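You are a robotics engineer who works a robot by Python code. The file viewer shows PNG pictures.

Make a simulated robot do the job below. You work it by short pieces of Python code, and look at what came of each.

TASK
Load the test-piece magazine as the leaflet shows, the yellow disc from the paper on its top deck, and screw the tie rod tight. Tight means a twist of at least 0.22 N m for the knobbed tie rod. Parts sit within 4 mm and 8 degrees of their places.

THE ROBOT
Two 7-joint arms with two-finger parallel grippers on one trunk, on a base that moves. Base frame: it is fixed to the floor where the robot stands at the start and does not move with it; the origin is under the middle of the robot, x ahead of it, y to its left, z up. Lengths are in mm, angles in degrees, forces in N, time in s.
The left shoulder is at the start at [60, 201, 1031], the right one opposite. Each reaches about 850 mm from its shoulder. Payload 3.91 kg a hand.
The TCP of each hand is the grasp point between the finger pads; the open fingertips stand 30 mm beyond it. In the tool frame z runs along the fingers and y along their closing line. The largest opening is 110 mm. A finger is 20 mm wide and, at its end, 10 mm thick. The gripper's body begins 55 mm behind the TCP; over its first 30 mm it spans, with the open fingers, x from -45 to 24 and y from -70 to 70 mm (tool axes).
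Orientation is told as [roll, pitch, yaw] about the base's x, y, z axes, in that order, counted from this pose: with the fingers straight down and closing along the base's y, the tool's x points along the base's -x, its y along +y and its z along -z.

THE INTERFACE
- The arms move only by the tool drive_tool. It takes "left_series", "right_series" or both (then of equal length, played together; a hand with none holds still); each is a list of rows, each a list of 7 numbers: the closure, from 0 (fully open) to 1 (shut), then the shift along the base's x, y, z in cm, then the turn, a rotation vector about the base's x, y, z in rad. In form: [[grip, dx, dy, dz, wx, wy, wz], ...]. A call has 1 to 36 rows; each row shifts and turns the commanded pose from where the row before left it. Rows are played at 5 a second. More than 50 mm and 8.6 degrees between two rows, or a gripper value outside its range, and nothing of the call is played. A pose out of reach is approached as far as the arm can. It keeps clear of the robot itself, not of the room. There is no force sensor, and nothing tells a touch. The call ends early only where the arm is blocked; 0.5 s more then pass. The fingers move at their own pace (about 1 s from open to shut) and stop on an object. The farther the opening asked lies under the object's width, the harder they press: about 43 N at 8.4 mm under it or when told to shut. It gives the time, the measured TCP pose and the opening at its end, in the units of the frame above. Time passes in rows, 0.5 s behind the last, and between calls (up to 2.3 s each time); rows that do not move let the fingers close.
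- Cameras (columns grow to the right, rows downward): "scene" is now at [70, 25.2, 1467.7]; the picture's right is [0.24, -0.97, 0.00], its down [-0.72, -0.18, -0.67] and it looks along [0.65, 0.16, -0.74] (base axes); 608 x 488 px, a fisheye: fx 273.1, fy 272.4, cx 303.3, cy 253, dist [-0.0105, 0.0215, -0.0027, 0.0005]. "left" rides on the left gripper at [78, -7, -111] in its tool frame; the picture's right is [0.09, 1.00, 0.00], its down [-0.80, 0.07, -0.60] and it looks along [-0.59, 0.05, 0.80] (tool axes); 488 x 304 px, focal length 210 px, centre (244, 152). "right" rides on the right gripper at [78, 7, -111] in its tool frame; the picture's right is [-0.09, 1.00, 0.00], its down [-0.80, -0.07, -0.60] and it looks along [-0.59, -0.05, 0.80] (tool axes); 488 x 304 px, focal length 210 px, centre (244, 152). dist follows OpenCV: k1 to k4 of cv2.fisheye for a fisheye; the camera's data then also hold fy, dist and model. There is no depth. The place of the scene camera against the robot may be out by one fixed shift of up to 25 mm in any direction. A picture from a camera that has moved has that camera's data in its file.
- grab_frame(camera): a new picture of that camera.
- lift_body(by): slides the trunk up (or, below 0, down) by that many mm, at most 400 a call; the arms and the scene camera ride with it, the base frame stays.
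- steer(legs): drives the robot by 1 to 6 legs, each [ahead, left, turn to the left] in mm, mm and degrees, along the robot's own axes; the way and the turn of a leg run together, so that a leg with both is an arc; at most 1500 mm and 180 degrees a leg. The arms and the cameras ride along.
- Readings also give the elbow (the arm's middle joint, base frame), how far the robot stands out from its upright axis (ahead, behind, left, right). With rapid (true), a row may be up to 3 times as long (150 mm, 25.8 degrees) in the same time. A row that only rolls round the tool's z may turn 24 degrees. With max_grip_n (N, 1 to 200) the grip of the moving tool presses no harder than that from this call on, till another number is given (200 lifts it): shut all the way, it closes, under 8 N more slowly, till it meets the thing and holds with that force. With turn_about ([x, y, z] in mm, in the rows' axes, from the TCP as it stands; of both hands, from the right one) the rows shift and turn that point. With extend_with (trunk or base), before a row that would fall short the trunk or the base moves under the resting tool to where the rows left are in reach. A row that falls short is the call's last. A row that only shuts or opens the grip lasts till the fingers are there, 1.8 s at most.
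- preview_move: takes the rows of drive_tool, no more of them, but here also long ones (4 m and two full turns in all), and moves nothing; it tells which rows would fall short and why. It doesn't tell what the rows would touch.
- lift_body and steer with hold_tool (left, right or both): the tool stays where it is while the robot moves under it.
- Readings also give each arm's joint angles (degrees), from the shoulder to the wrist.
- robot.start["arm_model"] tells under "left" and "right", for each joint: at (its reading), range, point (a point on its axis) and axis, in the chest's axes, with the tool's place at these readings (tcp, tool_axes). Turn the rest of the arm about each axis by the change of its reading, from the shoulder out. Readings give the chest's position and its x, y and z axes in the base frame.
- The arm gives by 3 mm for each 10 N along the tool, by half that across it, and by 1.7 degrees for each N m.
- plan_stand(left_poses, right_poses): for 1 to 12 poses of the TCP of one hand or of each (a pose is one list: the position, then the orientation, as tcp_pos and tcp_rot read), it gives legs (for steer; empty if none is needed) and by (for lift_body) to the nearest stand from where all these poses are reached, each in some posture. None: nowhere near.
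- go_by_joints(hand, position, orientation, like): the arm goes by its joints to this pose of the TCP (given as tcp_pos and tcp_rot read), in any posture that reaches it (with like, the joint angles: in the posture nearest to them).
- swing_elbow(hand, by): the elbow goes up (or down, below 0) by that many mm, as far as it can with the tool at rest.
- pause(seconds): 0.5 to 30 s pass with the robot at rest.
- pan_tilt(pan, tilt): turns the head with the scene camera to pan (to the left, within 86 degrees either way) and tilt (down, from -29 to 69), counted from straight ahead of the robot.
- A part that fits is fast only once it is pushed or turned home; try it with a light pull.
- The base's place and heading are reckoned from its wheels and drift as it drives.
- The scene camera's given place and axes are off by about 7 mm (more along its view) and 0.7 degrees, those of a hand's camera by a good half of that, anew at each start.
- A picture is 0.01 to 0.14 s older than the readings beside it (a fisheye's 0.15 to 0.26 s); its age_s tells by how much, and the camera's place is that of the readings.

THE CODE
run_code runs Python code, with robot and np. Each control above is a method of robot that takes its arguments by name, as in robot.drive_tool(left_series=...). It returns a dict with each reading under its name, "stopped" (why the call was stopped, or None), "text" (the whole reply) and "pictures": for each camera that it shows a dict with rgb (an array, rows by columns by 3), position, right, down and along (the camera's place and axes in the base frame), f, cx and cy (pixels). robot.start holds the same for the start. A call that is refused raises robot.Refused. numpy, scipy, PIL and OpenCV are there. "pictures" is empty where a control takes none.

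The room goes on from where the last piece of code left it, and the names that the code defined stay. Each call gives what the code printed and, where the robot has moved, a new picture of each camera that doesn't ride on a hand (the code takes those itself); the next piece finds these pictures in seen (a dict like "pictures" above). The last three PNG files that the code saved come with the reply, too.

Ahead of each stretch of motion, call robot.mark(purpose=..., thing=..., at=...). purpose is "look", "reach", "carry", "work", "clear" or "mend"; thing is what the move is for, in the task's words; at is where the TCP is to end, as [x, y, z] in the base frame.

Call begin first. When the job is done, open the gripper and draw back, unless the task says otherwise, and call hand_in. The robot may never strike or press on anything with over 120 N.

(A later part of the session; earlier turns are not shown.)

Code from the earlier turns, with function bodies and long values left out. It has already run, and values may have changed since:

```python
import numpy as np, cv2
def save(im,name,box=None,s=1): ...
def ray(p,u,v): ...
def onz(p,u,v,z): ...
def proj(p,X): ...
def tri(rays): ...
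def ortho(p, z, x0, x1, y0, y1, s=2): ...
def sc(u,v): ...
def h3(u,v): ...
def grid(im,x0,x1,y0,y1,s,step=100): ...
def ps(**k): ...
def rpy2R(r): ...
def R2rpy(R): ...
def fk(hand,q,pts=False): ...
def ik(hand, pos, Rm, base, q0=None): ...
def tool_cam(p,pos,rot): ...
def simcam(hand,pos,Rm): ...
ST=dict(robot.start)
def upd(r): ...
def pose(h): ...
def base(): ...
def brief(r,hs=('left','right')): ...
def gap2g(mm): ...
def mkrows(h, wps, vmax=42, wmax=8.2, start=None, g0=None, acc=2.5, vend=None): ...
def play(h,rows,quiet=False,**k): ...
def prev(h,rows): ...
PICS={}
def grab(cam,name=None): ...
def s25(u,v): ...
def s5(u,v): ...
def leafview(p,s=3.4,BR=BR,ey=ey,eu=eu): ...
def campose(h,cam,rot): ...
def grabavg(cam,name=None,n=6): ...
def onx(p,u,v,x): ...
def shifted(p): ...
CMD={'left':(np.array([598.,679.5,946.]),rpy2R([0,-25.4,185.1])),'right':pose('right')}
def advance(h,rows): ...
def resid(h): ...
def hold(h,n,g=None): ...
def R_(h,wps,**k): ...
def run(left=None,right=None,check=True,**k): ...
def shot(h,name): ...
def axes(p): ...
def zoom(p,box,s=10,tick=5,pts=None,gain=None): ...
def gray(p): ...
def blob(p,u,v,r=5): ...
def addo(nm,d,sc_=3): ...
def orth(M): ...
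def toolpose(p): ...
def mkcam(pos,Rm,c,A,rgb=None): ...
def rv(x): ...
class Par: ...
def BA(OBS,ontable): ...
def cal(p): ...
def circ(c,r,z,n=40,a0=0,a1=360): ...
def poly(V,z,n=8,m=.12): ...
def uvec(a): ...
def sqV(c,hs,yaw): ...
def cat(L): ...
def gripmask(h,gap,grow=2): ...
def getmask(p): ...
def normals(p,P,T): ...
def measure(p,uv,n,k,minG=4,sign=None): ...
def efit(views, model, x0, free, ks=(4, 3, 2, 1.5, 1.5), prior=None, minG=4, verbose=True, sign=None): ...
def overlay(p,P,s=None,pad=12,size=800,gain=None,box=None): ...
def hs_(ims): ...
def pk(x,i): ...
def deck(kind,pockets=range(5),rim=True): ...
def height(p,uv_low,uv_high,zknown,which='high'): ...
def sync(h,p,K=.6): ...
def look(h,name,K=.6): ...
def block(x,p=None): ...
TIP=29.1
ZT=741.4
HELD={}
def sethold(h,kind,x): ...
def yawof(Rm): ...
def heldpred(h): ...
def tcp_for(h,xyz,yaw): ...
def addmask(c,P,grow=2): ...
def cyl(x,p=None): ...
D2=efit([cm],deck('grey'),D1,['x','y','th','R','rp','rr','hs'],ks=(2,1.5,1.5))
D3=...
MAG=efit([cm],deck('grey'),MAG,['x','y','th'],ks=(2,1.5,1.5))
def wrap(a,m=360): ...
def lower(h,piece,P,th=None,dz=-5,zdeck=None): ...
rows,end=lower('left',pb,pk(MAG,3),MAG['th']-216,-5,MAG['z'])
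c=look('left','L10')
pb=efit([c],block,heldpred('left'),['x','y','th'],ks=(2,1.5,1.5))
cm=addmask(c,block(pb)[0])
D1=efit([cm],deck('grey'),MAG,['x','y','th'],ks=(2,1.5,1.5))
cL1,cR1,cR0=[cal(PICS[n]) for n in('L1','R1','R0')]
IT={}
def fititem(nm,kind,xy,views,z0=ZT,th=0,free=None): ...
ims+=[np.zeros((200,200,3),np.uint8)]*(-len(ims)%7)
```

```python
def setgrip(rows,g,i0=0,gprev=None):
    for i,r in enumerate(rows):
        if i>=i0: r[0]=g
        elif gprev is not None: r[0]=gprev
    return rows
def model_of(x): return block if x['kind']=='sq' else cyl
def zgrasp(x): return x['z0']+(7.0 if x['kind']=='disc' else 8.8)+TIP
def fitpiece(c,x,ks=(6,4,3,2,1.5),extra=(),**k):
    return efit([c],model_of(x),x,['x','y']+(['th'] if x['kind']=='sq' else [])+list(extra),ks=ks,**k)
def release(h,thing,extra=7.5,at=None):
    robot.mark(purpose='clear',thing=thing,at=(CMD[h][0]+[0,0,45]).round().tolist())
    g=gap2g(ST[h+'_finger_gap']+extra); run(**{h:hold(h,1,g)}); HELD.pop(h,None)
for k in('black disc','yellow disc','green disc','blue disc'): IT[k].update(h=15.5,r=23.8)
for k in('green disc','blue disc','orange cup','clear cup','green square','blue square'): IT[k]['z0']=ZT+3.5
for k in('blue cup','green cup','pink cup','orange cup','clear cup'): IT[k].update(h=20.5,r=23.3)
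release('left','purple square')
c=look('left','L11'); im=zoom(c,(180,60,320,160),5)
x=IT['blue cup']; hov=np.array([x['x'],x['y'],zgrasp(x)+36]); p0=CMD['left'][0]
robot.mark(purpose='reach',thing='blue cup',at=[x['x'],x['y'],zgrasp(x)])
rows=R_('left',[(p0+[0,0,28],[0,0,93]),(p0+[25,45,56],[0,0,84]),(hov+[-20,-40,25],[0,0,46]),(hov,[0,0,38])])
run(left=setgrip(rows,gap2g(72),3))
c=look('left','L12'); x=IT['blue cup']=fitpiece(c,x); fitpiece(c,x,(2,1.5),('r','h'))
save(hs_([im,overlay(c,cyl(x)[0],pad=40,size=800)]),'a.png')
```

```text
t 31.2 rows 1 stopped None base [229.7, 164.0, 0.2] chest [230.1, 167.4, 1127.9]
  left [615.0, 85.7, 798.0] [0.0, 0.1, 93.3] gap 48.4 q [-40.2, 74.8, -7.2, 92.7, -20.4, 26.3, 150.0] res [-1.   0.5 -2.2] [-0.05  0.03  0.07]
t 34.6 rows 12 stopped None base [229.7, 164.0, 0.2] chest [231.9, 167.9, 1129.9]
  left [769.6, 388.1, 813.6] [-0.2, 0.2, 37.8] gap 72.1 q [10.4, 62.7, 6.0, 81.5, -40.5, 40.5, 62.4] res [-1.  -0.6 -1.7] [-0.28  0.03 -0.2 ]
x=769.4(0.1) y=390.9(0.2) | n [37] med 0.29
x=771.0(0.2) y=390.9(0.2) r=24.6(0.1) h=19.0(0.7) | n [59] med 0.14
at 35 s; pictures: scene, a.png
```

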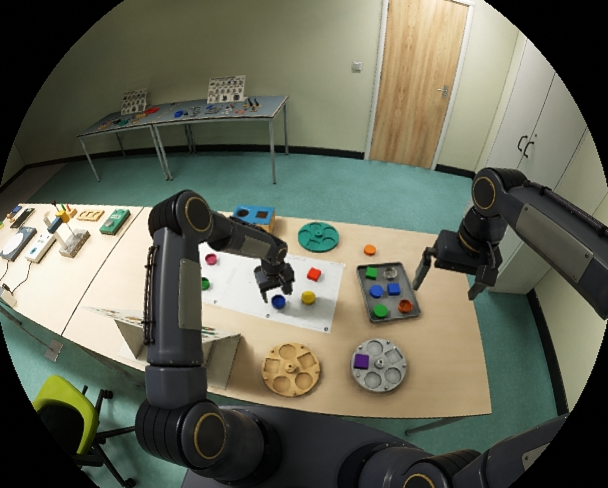

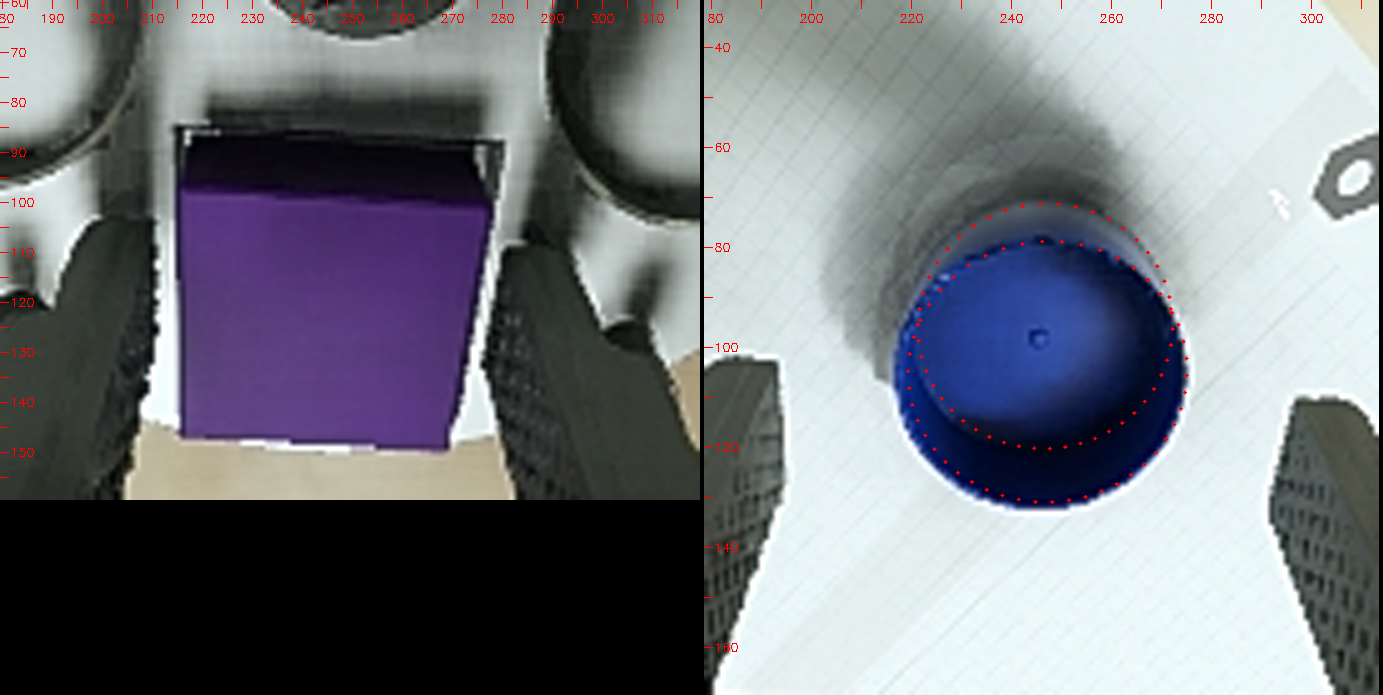

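```python
for k in('blue cup','green cup','pink cup','orange cup','clear cup'): IT[k].update(h=20,r=24.3)
for k in('black disc','yellow disc','green disc','blue disc'): IT[k].update(r=24.2)
IT['blue cup']=fitpiece(c,dict(IT['blue cup'],x=771,y=391),(2,1.5,1.5))
CNT=[100]
def nm_(h): CNT[0]+=1; return h[0].upper()+str(CNT[0])
IMS=[]
def grasp(h,name,yaw=None,force=20,**k):
    x=IT[name]; y0=yawof(CMD[h][1]) if yaw is None else yaw
    if x['kind']=='sq': y0+=wrap(x['th']-y0,90)
    end=np.array([x['x'],x['y'],zgrasp(x)]); robot.mark(purpose='reach',thing=name,at=end.round().tolist())
    run(**{h:R_(h,[(end+[0,0,14],[0,0,y0]),(end,[0,0,y0])],vmax=18,acc=1.5,vend=2)})
    c=look(h,nm_(h)); xn=fitpiece(c,x,(3,2,1.5),**k)
    if np.hypot(xn['x']-x['x'],xn['y']-x['y'])>3: save(c['rgb'],'a.png',None,3); raise RuntimeError('piece not where expected')
    run(**{h:hold(h,1,1.0)},max_grip_n=force)
    w=40 if x['kind']=='sq' else 48
    c=look(h,nm_(h))
    if abs(ST[h+'_finger_gap']-w)>3.5: save(c['rgb'],'a.png',None,3); raise RuntimeError('gap')
    Rm=CMD[h][1]; d=np.array([xn['x'],xn['y'],0])-CMD[h][0]; d[2]=0; d-=Rm[:,1]*(d@Rm[:,1]); xn=dict(xn,x=CMD[h][0][0]+d[0],y=CMD[h][0][1]+d[1])
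    if x['kind']=='sq': xn['th']=xn['th']+wrap(yawof(Rm)-xn['th'],90)
    xn=fitpiece(c,xn,(2,1.5,1.5),prior=dict(x=(xn['x'],1.),y=(xn['y'],1.)),**k); sethold(h,x['kind'],xn); HELD[h]['name']=name
    IMS.append(overlay(c,model_of(xn)(xn)[0],pad=25,size=500))
FILLED={}
def others(c,D):
    for i,x in FILLED.items():
        P=pk(D,i); y=dict(x,x=P[0],y=P[1],z0=D['z']-6,th=D['th']-72*i); c=addmask(c,model_of(y)(y)[0],1)
    return addmask(c,np.vstack([circ((D['x'],D['y']),17,D['z'])[0],circ((D['x'],D['y']),17,D['z']+15)[0]]),0)
KIND='grey'
def measure_place(h,i,ks=(4,3,2,1.5,1.5),**k):
    global MAG
    c=look(h,nm_(h)); hp=heldpred(h)
    pb=fitpiece(c,hp,(2,1.5,1.5),prior=dict(x=(hp['x'],.7),y=(hp['y'],.7)),**k); print('slip',round(pb['x']-hp['x'],1),round(pb['y']-hp['y'],1))
    cm=others(addmask(c,model_of(pb)(pb)[0]),MAG)
    D=efit([cm],deck(KIND),MAG,['x','y','th'],ks=ks,prior=dict(th=(MAG['th'],.5))); print('deck moved',round(D['x']-MAG['x'],1),round(D['y']-MAG['y'],1),'pocket-piece',(pk(D,i)-[pb['x'],pb['y']]).round(1))
    IMS.append(overlay(c,np.vstack([deck(KIND)(D)[0],model_of(pb)(pb)[0]]),box=(110,0,380,175),s=4))
    return pb,D
def show():
    if IMS: save(hs_(IMS),'a.png'); IMS.clear()
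FILLED[3]=dict(kind='sq',hs=20,h=20)
grasp('left','blue cup')
yaw=wrap(MAG['th']-144+180); tgt=tcp_for('left',[*pk(MAG,2),MAG['z']+24],yaw); p0=CMD['left'][0]; print(yaw,tgt)
robot.mark(purpose='carry',thing='blue cup',at=(tgt-[0,0,29]).round().tolist())
run(left=R_('left',[(p0+[-3,-6,35],[0,0,36]),(p0+[-50,-85,78],[0,0,24]),(tgt+[20,45,26],[0,0,yaw+7]),(tgt,[0,0,yaw])]))
pb,D=measure_place('left',2); show()
```

```text
x=770.7(0.1) y=390.6(0.1) | n [54] med 0.24
t 35.9 rows 4 stopped None base [229.7, 164.0, 0.2] chest [231.2, 168.7, 1130.7]
  left [771.4, 389.6, 779.3] [0.1, -0.4, 37.8] gap 72.1 q [11.5, 67.6, 5.7, 78.8, -43.6, 38.3, 64.1] res [ 0.7 -1.   0. ] [ 0.32 -0.25 -0.09]
x=769.4(0.1) y=390.3(0.1) | n [56] med 0.20
t 37.7 rows 1 stopped None base [229.7, 164.0, 0.2] chest [231.2, 168.7, 1130.7]
  left [771.2, 389.7, 779.3] [0.4, -0.1, 38.0] gap 47.3 q [11.5, 67.7, 5.8, 78.6, -43.4, 38.7, 63.9] res [ 0.2 -0.5 -0.3] [0.19 0.31 0.14]
x=770.4(0.1) y=389.3(0.1) | n [42] med 0.23
in hand [ 1.  -0.1 38.2] -37.9
-14.578281878354119 [566.32964106  43.82632221 829.62800193]
t 41.2 rows 13 stopped None base [229.7, 164.0, 0.2] chest [230.0, 166.4, 1128.4]
  left [566.6, 44.1, 830.0] [0.0, 0.1, -14.5] gap 47.3 q [-32.6, 73.4, 15.1, 95.5, -53.4, 38.4, 74.1] res [0.3 0.3 0.4] [0.03 0.1  0.08]
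x=565.3(0.1) y=44.4(0.2) | n [30] med 0.24
slip -0.3 -0.1
x=618.6(0.1) y=29.9(0.1) th=-50.4(0.3) | n [73] med 0.36
deck moved -0.1 -0.2 pocket-piece [-0.  -0.8]
at 41 s; pictures: scene, a.png
```

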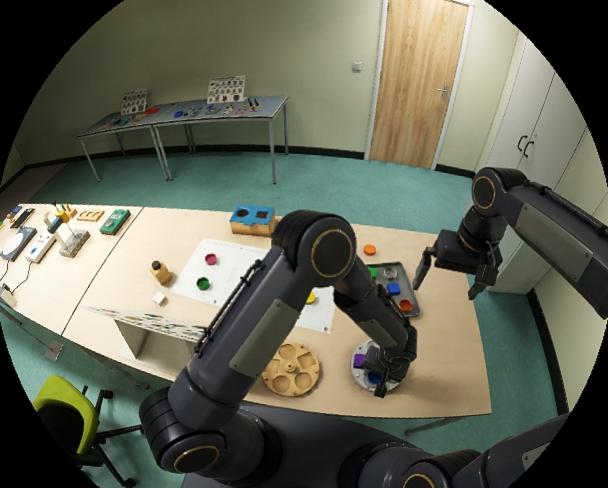

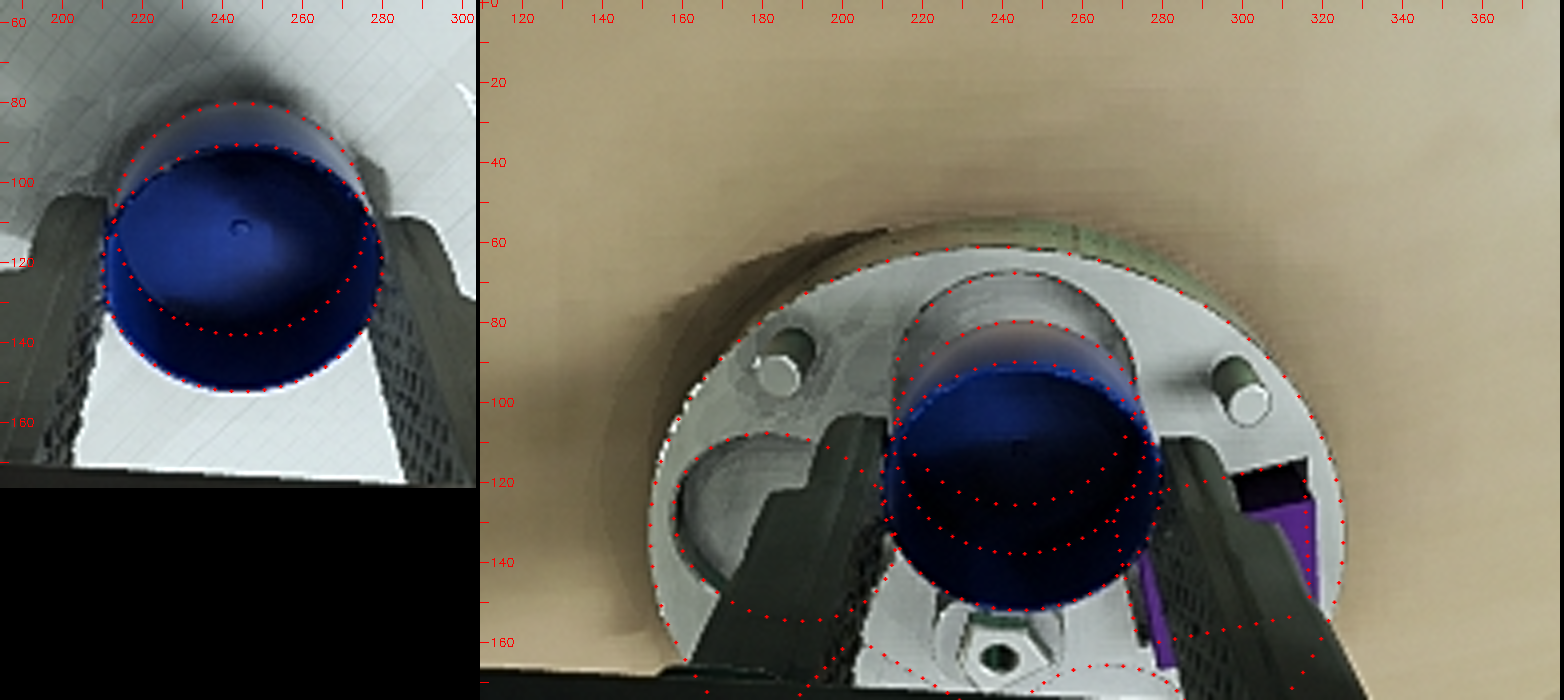

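```python
def put(h,i,pb,D,dz=-5.3,**k):
    global MAG
    MAG=dict(MAG,x=(MAG['x']+2*D['x'])/3,y=(MAG['y']+2*D['y'])/3,th=(MAG['th']+D['th'])/2)
    rows,end=lower(h,pb,pk(D,i),(MAG['th']-72*i) if pb['kind']=='sq' else None,dz,D['z'])
    run(**{h:rows})
    c=look(h,nm_(h)); hp=heldpred(h); pn=fitpiece(c,hp,(3,2,1.5),**k); s=np.hypot(pn['x']-hp['x'],pn['y']-hp['y']); print('slip',s.round(1))
    if s>1.6: save(overlay(c,model_of(pn)(hp)[0],pad=40,size=1000),'a.png'); raise RuntimeError('slipped')
    H=HELD[h]; release(h,H['name']); FILLED[i]=H
    c=look(h,nm_(h)); pn=fitpiece(c,dict(pn,z0=D['z']-6),(3,2,1.5),**k); print('seated off',(np.array([pn['x'],pn['y']])-pk(D,i)).round(1))
    IMS.append(overlay(c,model_of(pn)(pn)[0],pad=30,size=600))
def hoverfit(h,name,ks=(6,4,3,2,1.5),**k):
    c=look(h,nm_(h)); x=IT[name]=fitpiece(c,IT[name],ks,**k); fitpiece(c,x,(2,1.5),('h','r') if x['kind']!='sq' else ('h','hs'),**k)
    IMS.append(overlay(c,model_of(x)(x)[0],pad=45,size=800)); return c
put('left',2,pb,D)
x=IT['black disc']; hov=np.array([x['x'],x['y'],zgrasp(x)+36]); p0=CMD['left'][0]
robot.mark(purpose='reach',thing='black disc',at=[x['x'],x['y'],zgrasp(x)])
rows=R_('left',[(p0+[0,0,28],[0,0,-14]),(p0+[30,45,62],[0,0,-10]),(hov+[-35,-50,28],[0,0,10]),(hov,[0,0,13])])
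run(left=setgrip(rows,gap2g(72),3))
c=hoverfit('left','black disc'); show()
```

```text
correct [ -0.1  -0.8 -29.7] 0
t 42.5 rows 5 stopped None base [229.7, 164.0, 0.2] chest [230.0, 166.3, 1128.5]
  left [566.5, 43.3, 800.7] [0.0, 0.2, -14.6] gap 47.3 q [-33.2, 77.5, 12.8, 93.7, -54.8, 35.4, 75.1] res [-0.  -0.3  0.4] [ 0.05  0.19 -0.09]
x=565.2(0.1) y=43.9(0.2) | n [33] med 0.39
slip 0.3
t 43.3 rows 1 stopped None base [229.7, 164.0, 0.2] chest [230.0, 166.3, 1128.4]
  left [566.4, 43.6, 801.0] [0.1, 0.2, -14.6] gap 55.2 q [-33.1, 77.4, 12.9, 93.8, -54.8, 35.5, 75.1] res [ 0.  -0.3  0.7] [ 0.15  0.05 -0.11]
x=564.9(0.1) y=44.3(0.1) | n [49] med 0.21
seated off [-0.4  0.7]
t 47.8 rows 17 stopped None base [229.7, 164.0, 0.2] chest [231.6, 167.2, 1127.9]
  left [884.0, 492.5, 814.6] [-0.3, -0.2, 12.6] gap 72.1 q [19.8, 78.0, 17.0, 38.5, -40.3, 63.5, 13.8] res [ 2.6 -1.6  1.1] [-0.25 -0.26 -0.4 ]
x=878.6(0.1) y=494.4(0.1) | n [54] med 0.47
x=879.4(0.3) y=494.7(0.1) h=14.1(0.7) r=24.8(0.1) | n [59] med 0.08
at 48 s; pictures: scene, a.png
```

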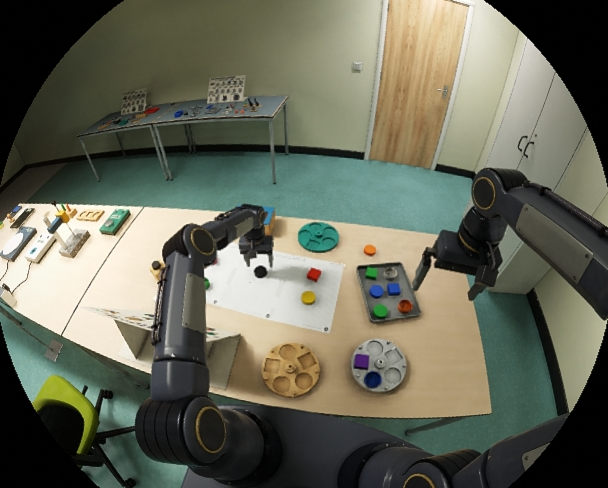

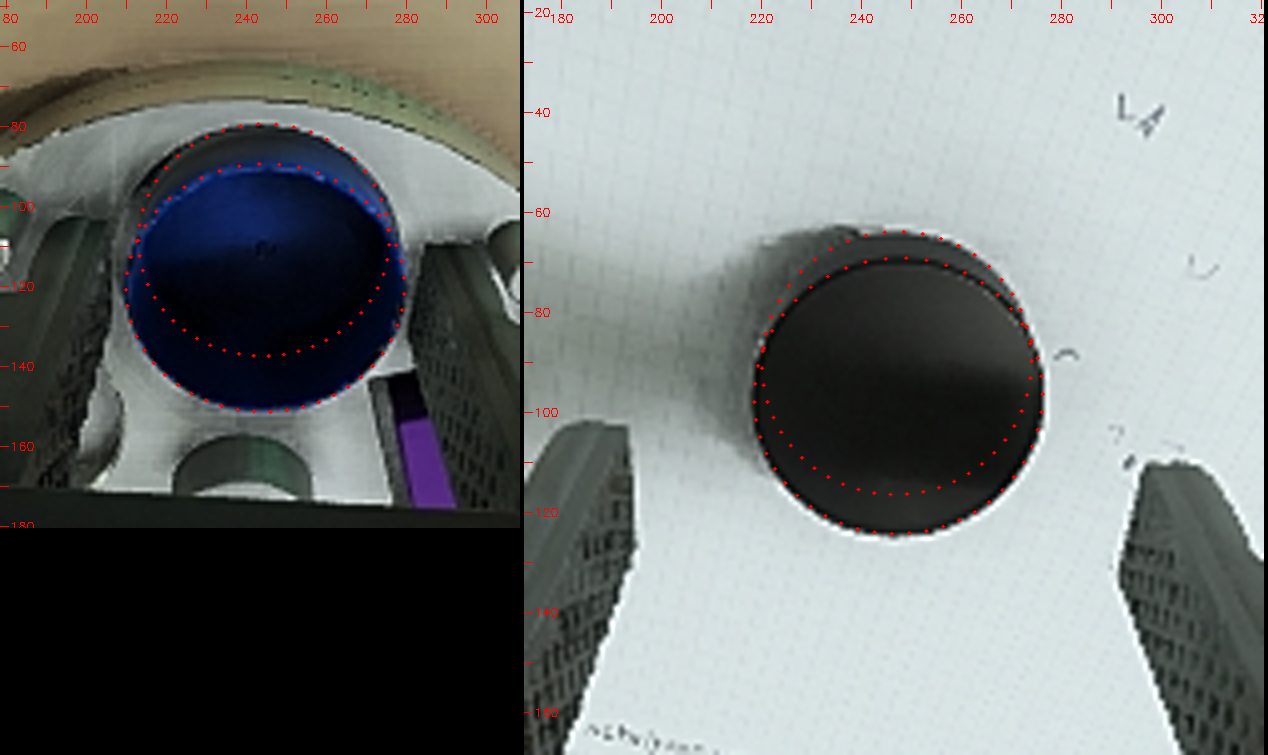

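```python
def zgrasp(x): return x['z0']+(6.5 if x['kind']=='disc' else 8.8)+TIP
for k in('black disc','yellow disc','green disc','blue disc'): IT[k].update(r=24.6,h=14.5)
IT['black disc']=fitpiece(c,IT['black disc'],(2,1.5))
grasp('left','black disc',13)
yaw=wrap(MAG['th']-288); tgt=tcp_for('left',[*pk(MAG,4),MAG['z']+25],yaw); p0=CMD['left'][0]; print(yaw,tgt)
robot.mark(purpose='carry',thing='black disc',at=(tgt-[0,0,29]).round().tolist())
run(left=R_('left',[(p0+[-3,-6,35],[0,0,13]),(p0+[-45,-90,78],[0,0,15]),(tgt+[22,45,26],[0,0,yaw-1]),(tgt,[0,0,yaw])]))
pb,D=measure_place('left',4); show()
```

```text
x=879.1(0.1) y=494.7(0.1) | n [57] med 0.18
t 49.1 rows 4 stopped None base [229.7, 164.0, 0.2] chest [231.6, 167.2, 1127.9]
  left [879.1, 494.9, 775.5] [0.2, -0.1, 13.1] gap 72.1 q [20.4, 82.6, 15.9, 35.5, -40.5, 61.4, 13.5] res [-0.   0.2 -1.5] [ 0.22 -0.05  0.1 ]
x=879.9(0.1) y=494.0(0.1) | n [52] med 0.31
t 51.1 rows 1 stopped None base [229.7, 164.0, 0.2] chest [231.5, 167.2, 1127.9]
  left [878.9, 493.9, 775.7] [0.1, 0.0, 13.1] gap 48.2 q [20.3, 82.5, 15.9, 35.5, -40.4, 61.5, 13.5] res [-0.  -0.5 -0.6] [-0.02  0.06  0.03]
x=880.1(0.1) y=494.5(0.1) | n [44] med 0.24
in hand [-1.2 -0.1 34.9] -13.1
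21.513996237121773 [668.77503638  49.88275767 827.32615893]
t 55.3 rows 15 stopped None base [229.7, 164.0, 0.2] chest [230.2, 167.0, 1129.6]
  left [668.4, 49.0, 827.4] [-0.1, 0.0, 21.8] gap 48.2 q [-27.5, 76.9, 11.9, 78.3, -42.9, 44.8, 89.0] res [-0.4 -0.9  0.1] [-0.09 -0.04  0.29]
x=670.0(0.1) y=49.9(0.1) | n [44] med 0.25
slip -0.0 0.0
x=618.3(0.1) y=29.0(0.1) th=-49.8(0.1) | n [80] med 0.20
deck moved -0.4 -1.1 pocket-piece [-0.7 -0.1]
at 55 s; pictures: scene, a.png
```

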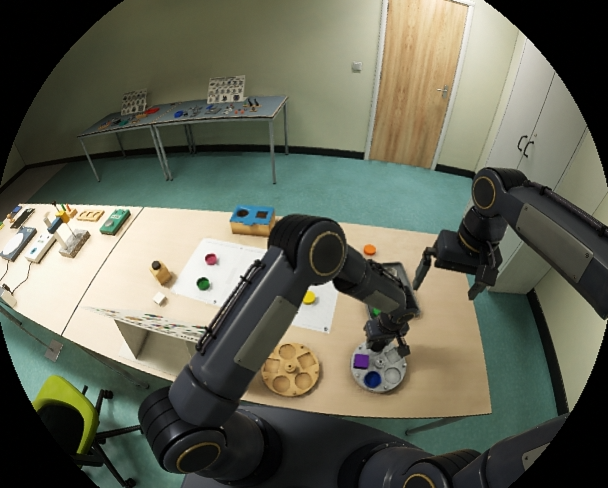

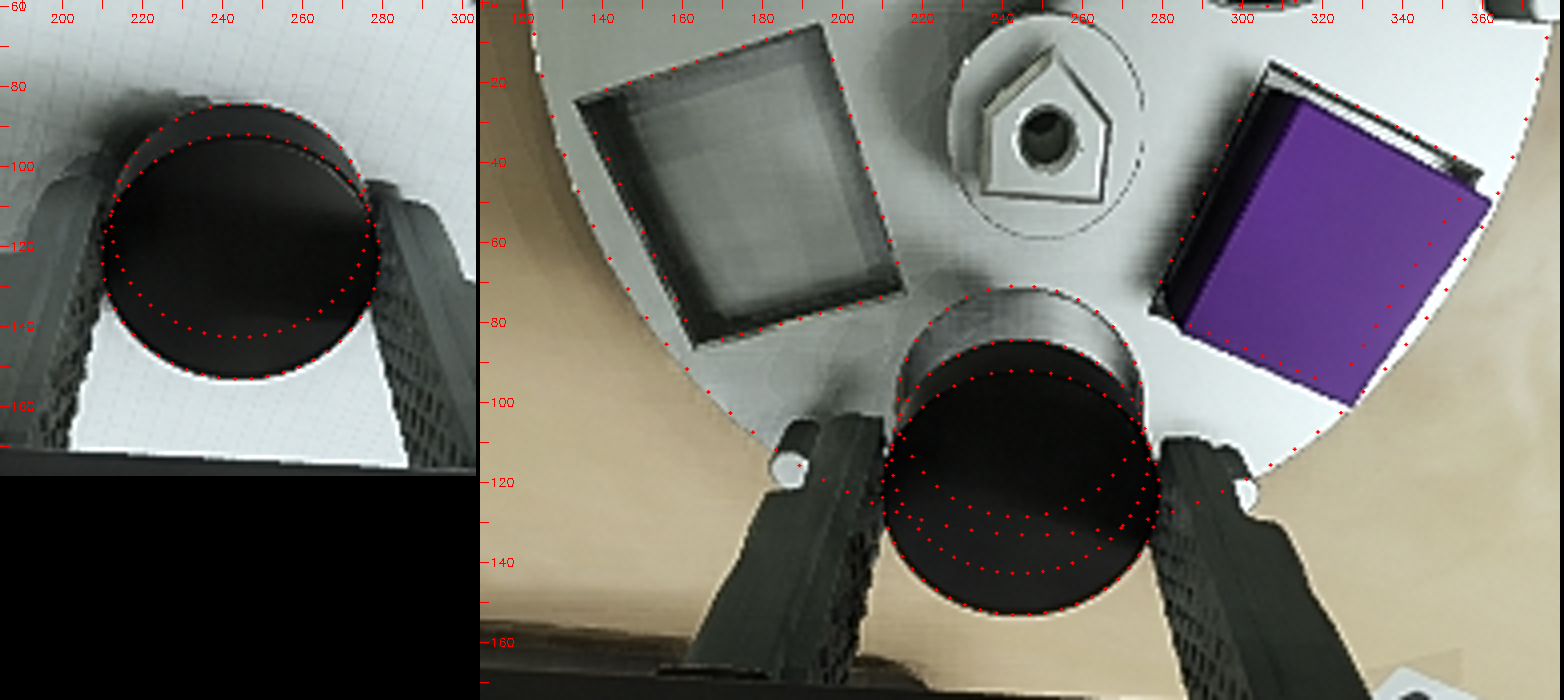

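```python
put('left',4,pb,D,dz=-4.3)
p0=CMD['left'][0]
run(left=R_('left',[(p0+[0,0,28],[0,0,21]),([735,108,862],[0,0,2])]))
def drive(legs):
    b0=base(); P0={h:toolpose(shot(h,'tmp')) for h in CMD}
    r=upd(robot.steer(legs=legs)); brief(r)
    if r['stopped']: print(r['text'])
    for h in CMD: CMD[h]=toolpose(shot(h,'tmp')); print(h,'rode',(CMD[h][0]-P0[h][0]).round(1))
    return r
robot.mark(purpose='reach',thing='green square',at=[972,91,783])
drive([[225,-22,0]])
c=look('left',nm_('left')); IMS.append(zoom(c,(110,0,380,180),4,0)); show()
```

```text
correct [ -0.6  -0.1 -29.3] 0
t 56.6 rows 5 stopped None base [229.7, 164.0, 0.2] chest [230.2, 166.9, 1129.6]
  left [668.9, 50.5, 798.2] [-0.1, -0.1, 21.7] gap 48.2 q [-27.5, 80.5, 10.3, 76.9, -43.6, 42.2, 89.3] res [0.7 1.1 0.2] [-0.06 -0.13  0.04]
x=669.8(0.1) y=50.5(0.1) | n [39] med 0.20
slip 0.5
t 57.4 rows 1 stopped None base [229.7, 164.0, 0.2] chest [230.0, 167.0, 1129.6]
  left [666.9, 49.1, 797.7] [0.0, 0.0, 21.7] gap 55.0 q [-27.5, 80.5, 10.4, 76.9, -43.5, 42.3, 89.2] res [-1.2 -0.9 -0.9] [0.03 0.1  0.04]
x=670.1(0.1) y=50.6(0.1) | n [49] med 0.26
seated off [0.8 0.8]
t 59.0 rows 6 stopped None base [229.7, 164.0, 0.2] chest [230.3, 167.2, 1129.6]
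  left [734.8, 109.1, 858.9] [0.0, 0.1, 1.9] gap 55.4 q [-17.1, 72.8, 16.1, 73.8, -44.4, 52.4, 58.3] res [-0.2  1.1 -3.1] [-0.   0.1 -0.1]
t=61.1 stopped=None base=[450.5, 148.1, 0.2] chestz=1129.4
 left [956.4, 87.9, 860.5] [0.0, 0.0, 2.0] gap 55.4 q [-17.1, 72.8, 16.0, 73.8, -44.4, 52.4, 58.5] elbow [816.7, 296.5, 1254.5]
 right [860.7, -28.3, 1171.4] [0.1, 0.1, 0.1] gap 110.0 q [-12.3, 12.1, 6.2, 97.6, -20.8, 77.8, 24.2] elbow [581.1, -154.6, 1445.2]
left rode [ 2.214e+02 -2.070e+01  1.000e-01]
right rode [221.8 -20.2  -1.4]
at 61 s; pictures: scene, a.png
```

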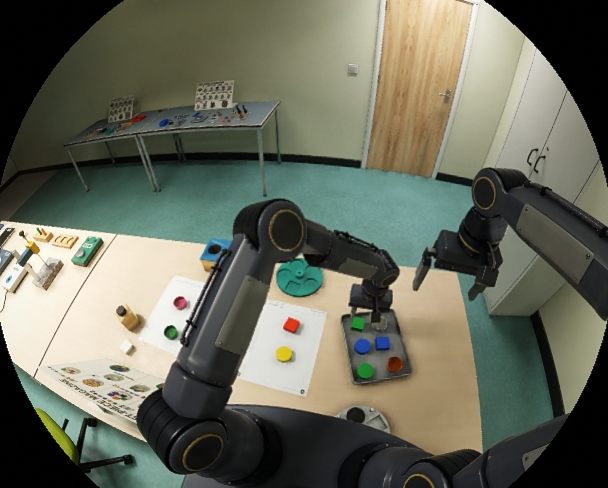

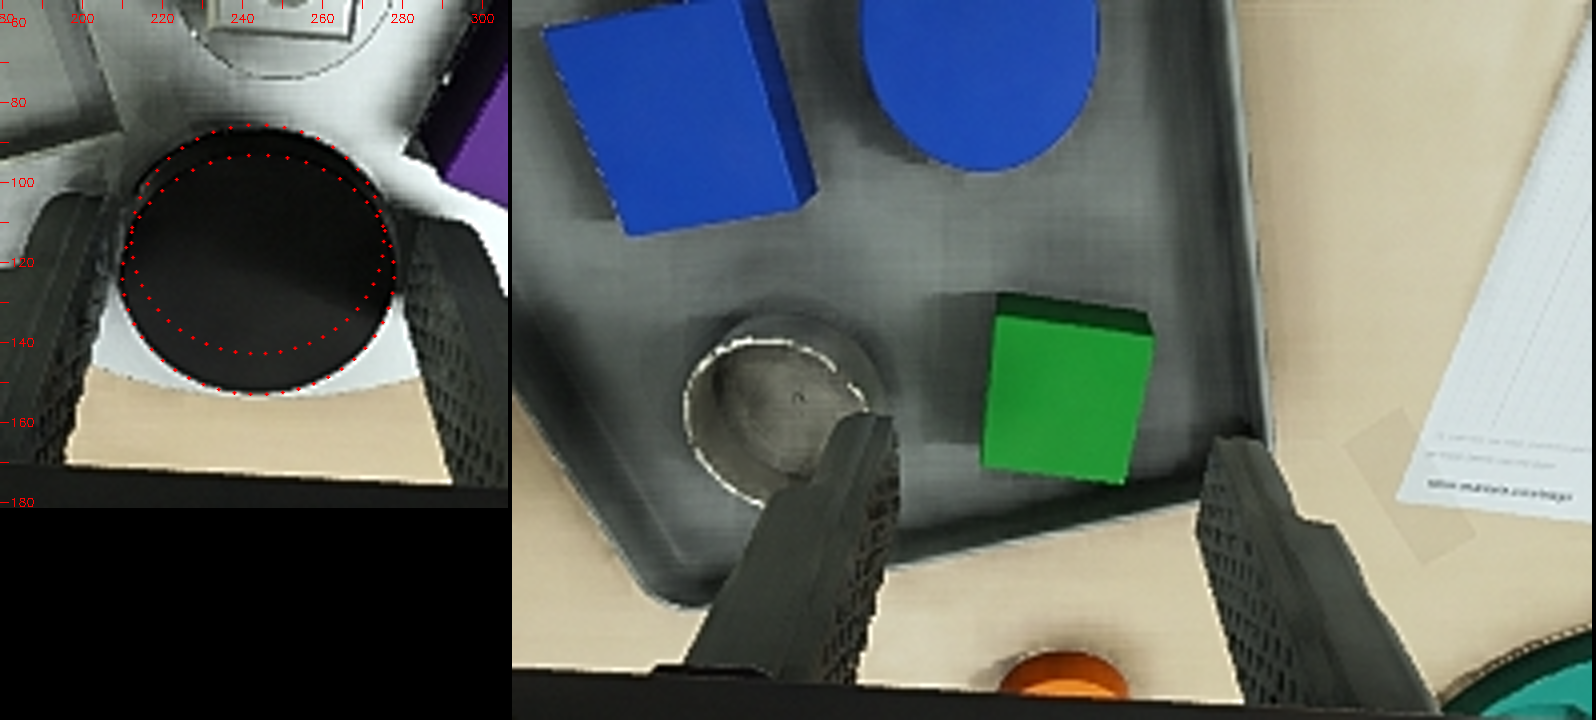

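```python
cT=c; cr=look('right','Rfar')
for n in('green square','blue square','blue disc','clear cup'):
    print(n,end=' '); x=fitpiece(cT,IT[n]); 
    IT[n]=efit([cT,cr],model_of(x),x,['x','y','z0']+(['th'] if x['kind']=='sq' else []),ks=(2,1.5,1.5))
    fitpiece(cT,IT[n],(2,1.5),('z0',))
B=(850,1130,-80,200)
a=grid(ortho(cT,745,*B,s=2.8),*B,2.8,20); b=grid(ortho(cr,745,*B,s=2.8),*B,2.8,20)
save(hs_([a,b]),'a.png'); save(cr['rgb'],'r.png',None,3)
print('rim',tri([ray(cT,110+(1262-512)/4,400/4),ray(cr,0,0)]) if 0 else '')
```

```text
green square x=969.1(0.1) y=93.3(0.2) th=-1.9(0.6) | n [37] med 0.27
x=968.1(0.5) y=93.2(0.3) z0=748.2(1.3) th=-2.3(0.6) | n [38, 31] med 0.26
x=968.1(0.5) y=93.2(0.3) th=-2.1(0.6) z0=748.3(1.5) | n [39] med 0.30
blue square x=915.9(0.1) y=4.1(0.1) th=15.0(0.4) | n [32] med 0.11
x=916.0(0.2) y=4.0(0.2) z0=744.4(0.8) th=14.9(0.4) | n [30, 28] med 0.15
x=916.0(0.2) y=3.8(0.3) th=14.8(0.5) z0=743.7(1.2) | n [27] med 0.11
blue disc x=894.3(0.1) y=66.3(0.1) | n [25] med 0.11
x=894.5(0.2) y=66.3(0.1) z0=744.2(1.0) | n [20, 42] med 0.09
x=894.4(0.3) y=66.3(0.1) z0=744.0(1.4) | n [26] med 0.09
clear cup x=985.7(0.2) y=21.0(0.2) | n [34] med 0.34
x=986.3(0.4) y=20.5(0.4) z0=742.7(1.2) | n [37, 39] med 0.45
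x=987.0(0.5) y=19.9(0.4) z0=740.5(1.3) | n [36] med 0.25
rim
at 61 s; pictures: a.png, r.png
```

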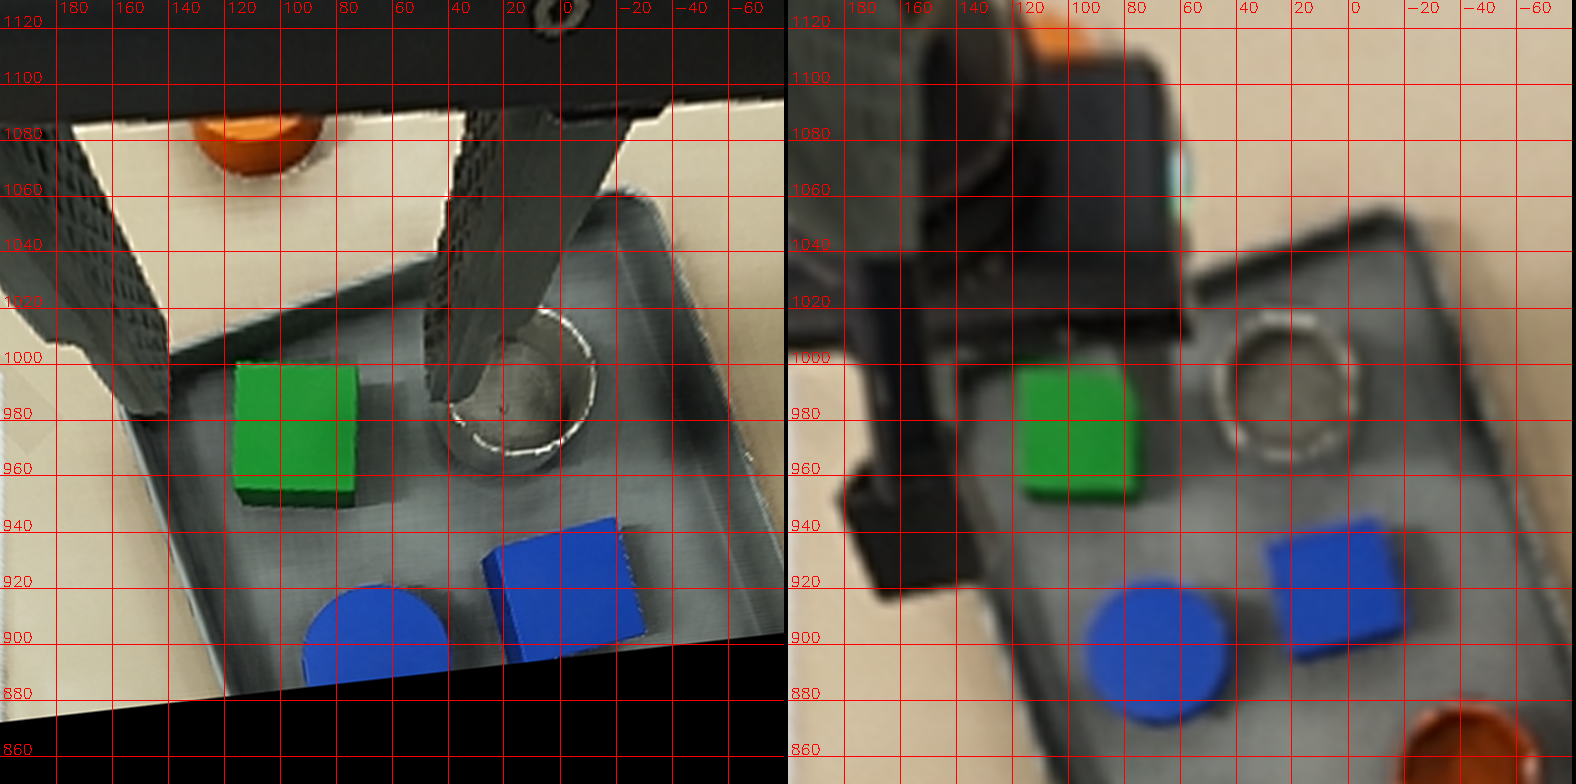

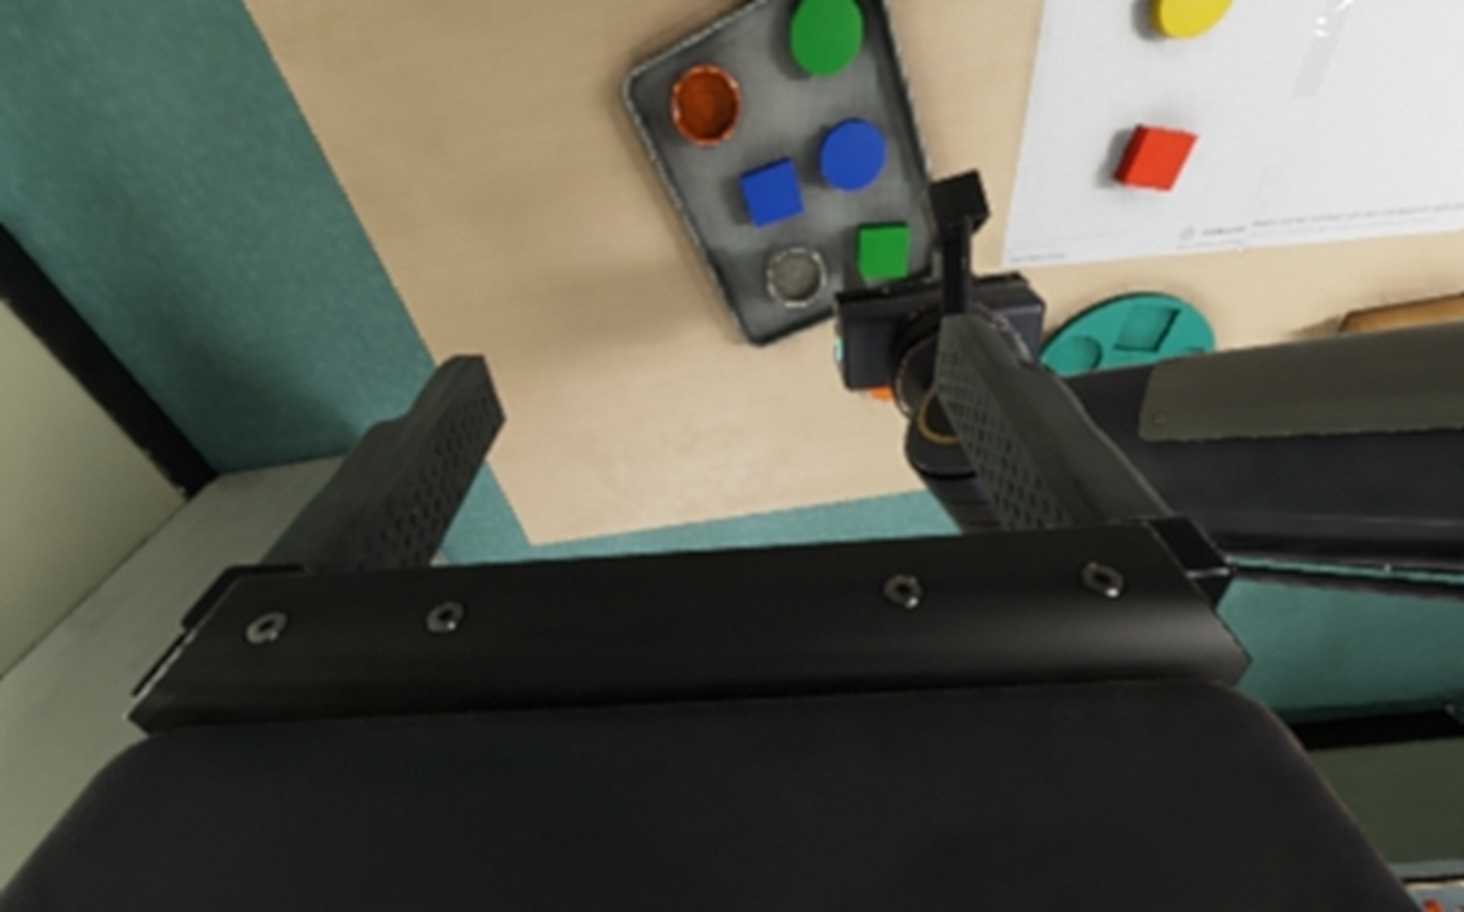

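```python
ZTR=ZT+2.9
for n in('green square','blue square','blue disc','clear cup','green disc','orange cup'): IT[n]['z0']=ZTR
for n in('green disc','orange cup'): IT[n]=fitpiece(cr,IT[n])
for n in('green square','blue square','blue disc'): IT[n]=fitpiece(cT,IT[n],(2,1.5))
IT['red square']=fitpiece(cr,dict(kind='sq',x=915,y=297,th=-8,hs=20,h=20,z0=ZT))
x=IT['green square']; hov=np.array([x['x'],x['y'],zgrasp(x)+28])
robot.mark(purpose='reach',thing='green square',at=[x['x'],x['y'],zgrasp(x)])
run(left=setgrip(R_('left',[(hov,[0,0,x['th']])],vmax=30),gap2g(50)))
c=hoverfit('left','green square',(3,2,1.5))
grasp('left','green square'); show()
```

```text
x=814.4(0.3) y=46.5(0.3) | n [33] med 0.22
x=851.0(0.3) y=-42.8(0.3) | n [47] med 0.26
x=969.2(0.1) y=93.3(0.2) th=-2.0(0.6) | n [36] med 0.23
x=915.9(0.1) y=3.9(0.1) th=14.9(0.4) | n [26] med 0.08
x=894.4(0.1) y=66.3(0.1) | n [26] med 0.10
x=916.7(0.3) y=300.5(0.3) th=-10.9(1.3) | n [34] med 0.20
t 62.3 rows 4 stopped None base [450.3, 148.2, 0.2] chest [451.2, 146.6, 1129.4]
  left [969.2, 91.5, 811.0] [0.1, 0.2, -1.8] gap 50.0 q [-15.3, 79.6, 14.8, 68.6, -46.0, 50.0, 52.8] res [-0.  -1.8  0.8] [0.11 0.2  0.24]
x=969.8(0.1) y=93.1(0.1) th=-1.9(0.5) | n [38] med 0.27
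x=970.1(0.3) y=92.9(0.1) th=-2.2(0.5) h=20.7(0.7) hs=20.3(0.2) | n [34] med 0.22
t 63.4 rows 3 stopped None base [450.3, 148.2, 0.2] chest [451.2, 146.6, 1129.4]
  left [969.2, 94.2, 781.3] [-0.1, -0.2, -1.8] gap 50.0 q [-14.9, 82.8, 13.4, 67.2, -46.8, 47.2, 53.0] res [-0.6  1.1 -0.9] [-0.11 -0.2   0.07]
x=969.4(0.1) y=92.9(0.1) th=-1.6(0.4) | n [35] med 0.20
t 64.9 rows 1 stopped None base [450.3, 148.2, 0.2] chest [451.2, 146.6, 1129.4]
  left [968.6, 92.6, 780.7] [0.1, 0.1, -1.8] gap 39.0 q [-15.1, 83.0, 13.5, 66.7, -46.5, 47.7, 52.7] res [-0.6 -1.3 -1.4] [0.21 0.19 0.02]
x=968.9(0.1) y=92.9(0.3) th=-1.7(0.5) | n [21] med 0.18
in hand [-0.1 -0.2 37.5] 0.0
at 65 s; pictures: scene, a.png
```

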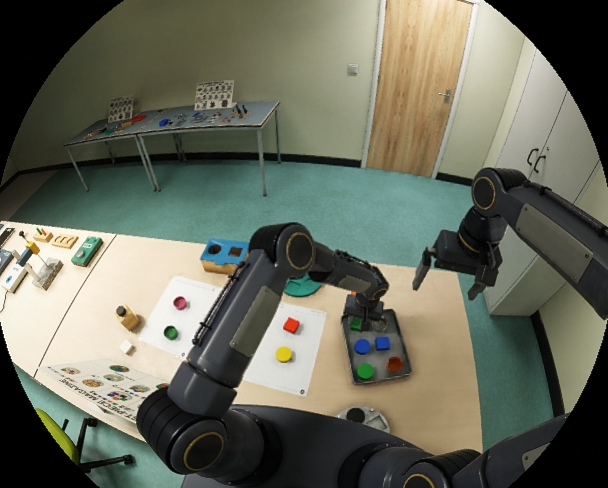

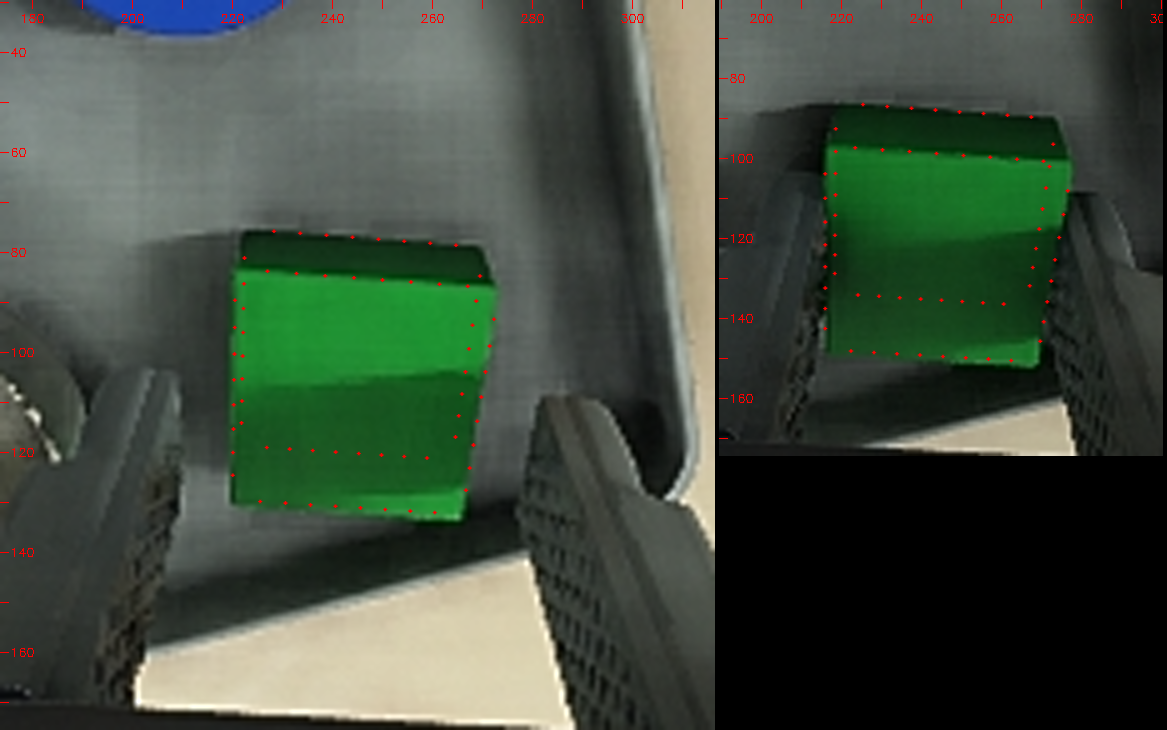

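```python
IT['orange disc']=dict(kind='disc',x=1092.,y=108.,z0=ZT,h=14.5,r=24.6,th=0)
x=IT['orange disc']; hov=np.array([x['x'],x['y'],zgrasp(x)+38]); p0=CMD['left'][0]; q0=CMD['right'][0]
lrows=R_('left',[(p0+[0,0,40],[0,0,-2]),(p0+[-45,50,80],[0,0,-6]),([815,275,870],[0,0,-20])])
rrows=hold('right',4)+setgrip(R_('right',[([1045,62,935],[0,0,18]),(hov,[0,0,25])]),gap2g(72),3)
print(len(lrows),len(rrows),ik('right',hov-[0,0,38],rpy2R([0,0,25]),base()))
robot.mark(purpose='reach',thing='orange disc',at=[x['x'],x['y'],zgrasp(x)])
run(left=lrows,right=rrows)
c=hoverfit('right','orange disc'); show()
cl=look('left','Lfar2'); save(cl['rgb'],'l.png',None,2)
```

```text
10 17 (array([ -8.,  92.,   5.,  34., -29.,  61.,  -1.]), 0.0)
t 69.3 rows 17 stopped None base [450.3, 148.2, 0.2] chest [451.9, 147.7, 1128.5]
  left [815.3, 274.8, 871.1] [-0.1, 0.0, -19.9] gap 39.0 q [-2.5, 47.1, 8.5, 121.9, -63.2, 29.4, 48.9] res [ 0.3 -0.2  1.1] [-0.09  0.03  0.1 ]
  right [1090.9, 108.3, 818.8] [-0.2, -0.1, 25.1] gap 71.9 q [-9.4, 85.2, 5.4, 40.6, -29.2, 61.0, 1.0] res [-1.1  0.3  3.8] [-0.14 -0.18  0.1 ]
x=1093.1(0.1) y=108.2(0.1) | n [48] med 0.21
x=1092.8(0.2) y=108.2(0.1) h=15.2(0.6) r=24.3(0.1) | n [46] med 0.12
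at 69 s; pictures: scene, a.png, l.png
```

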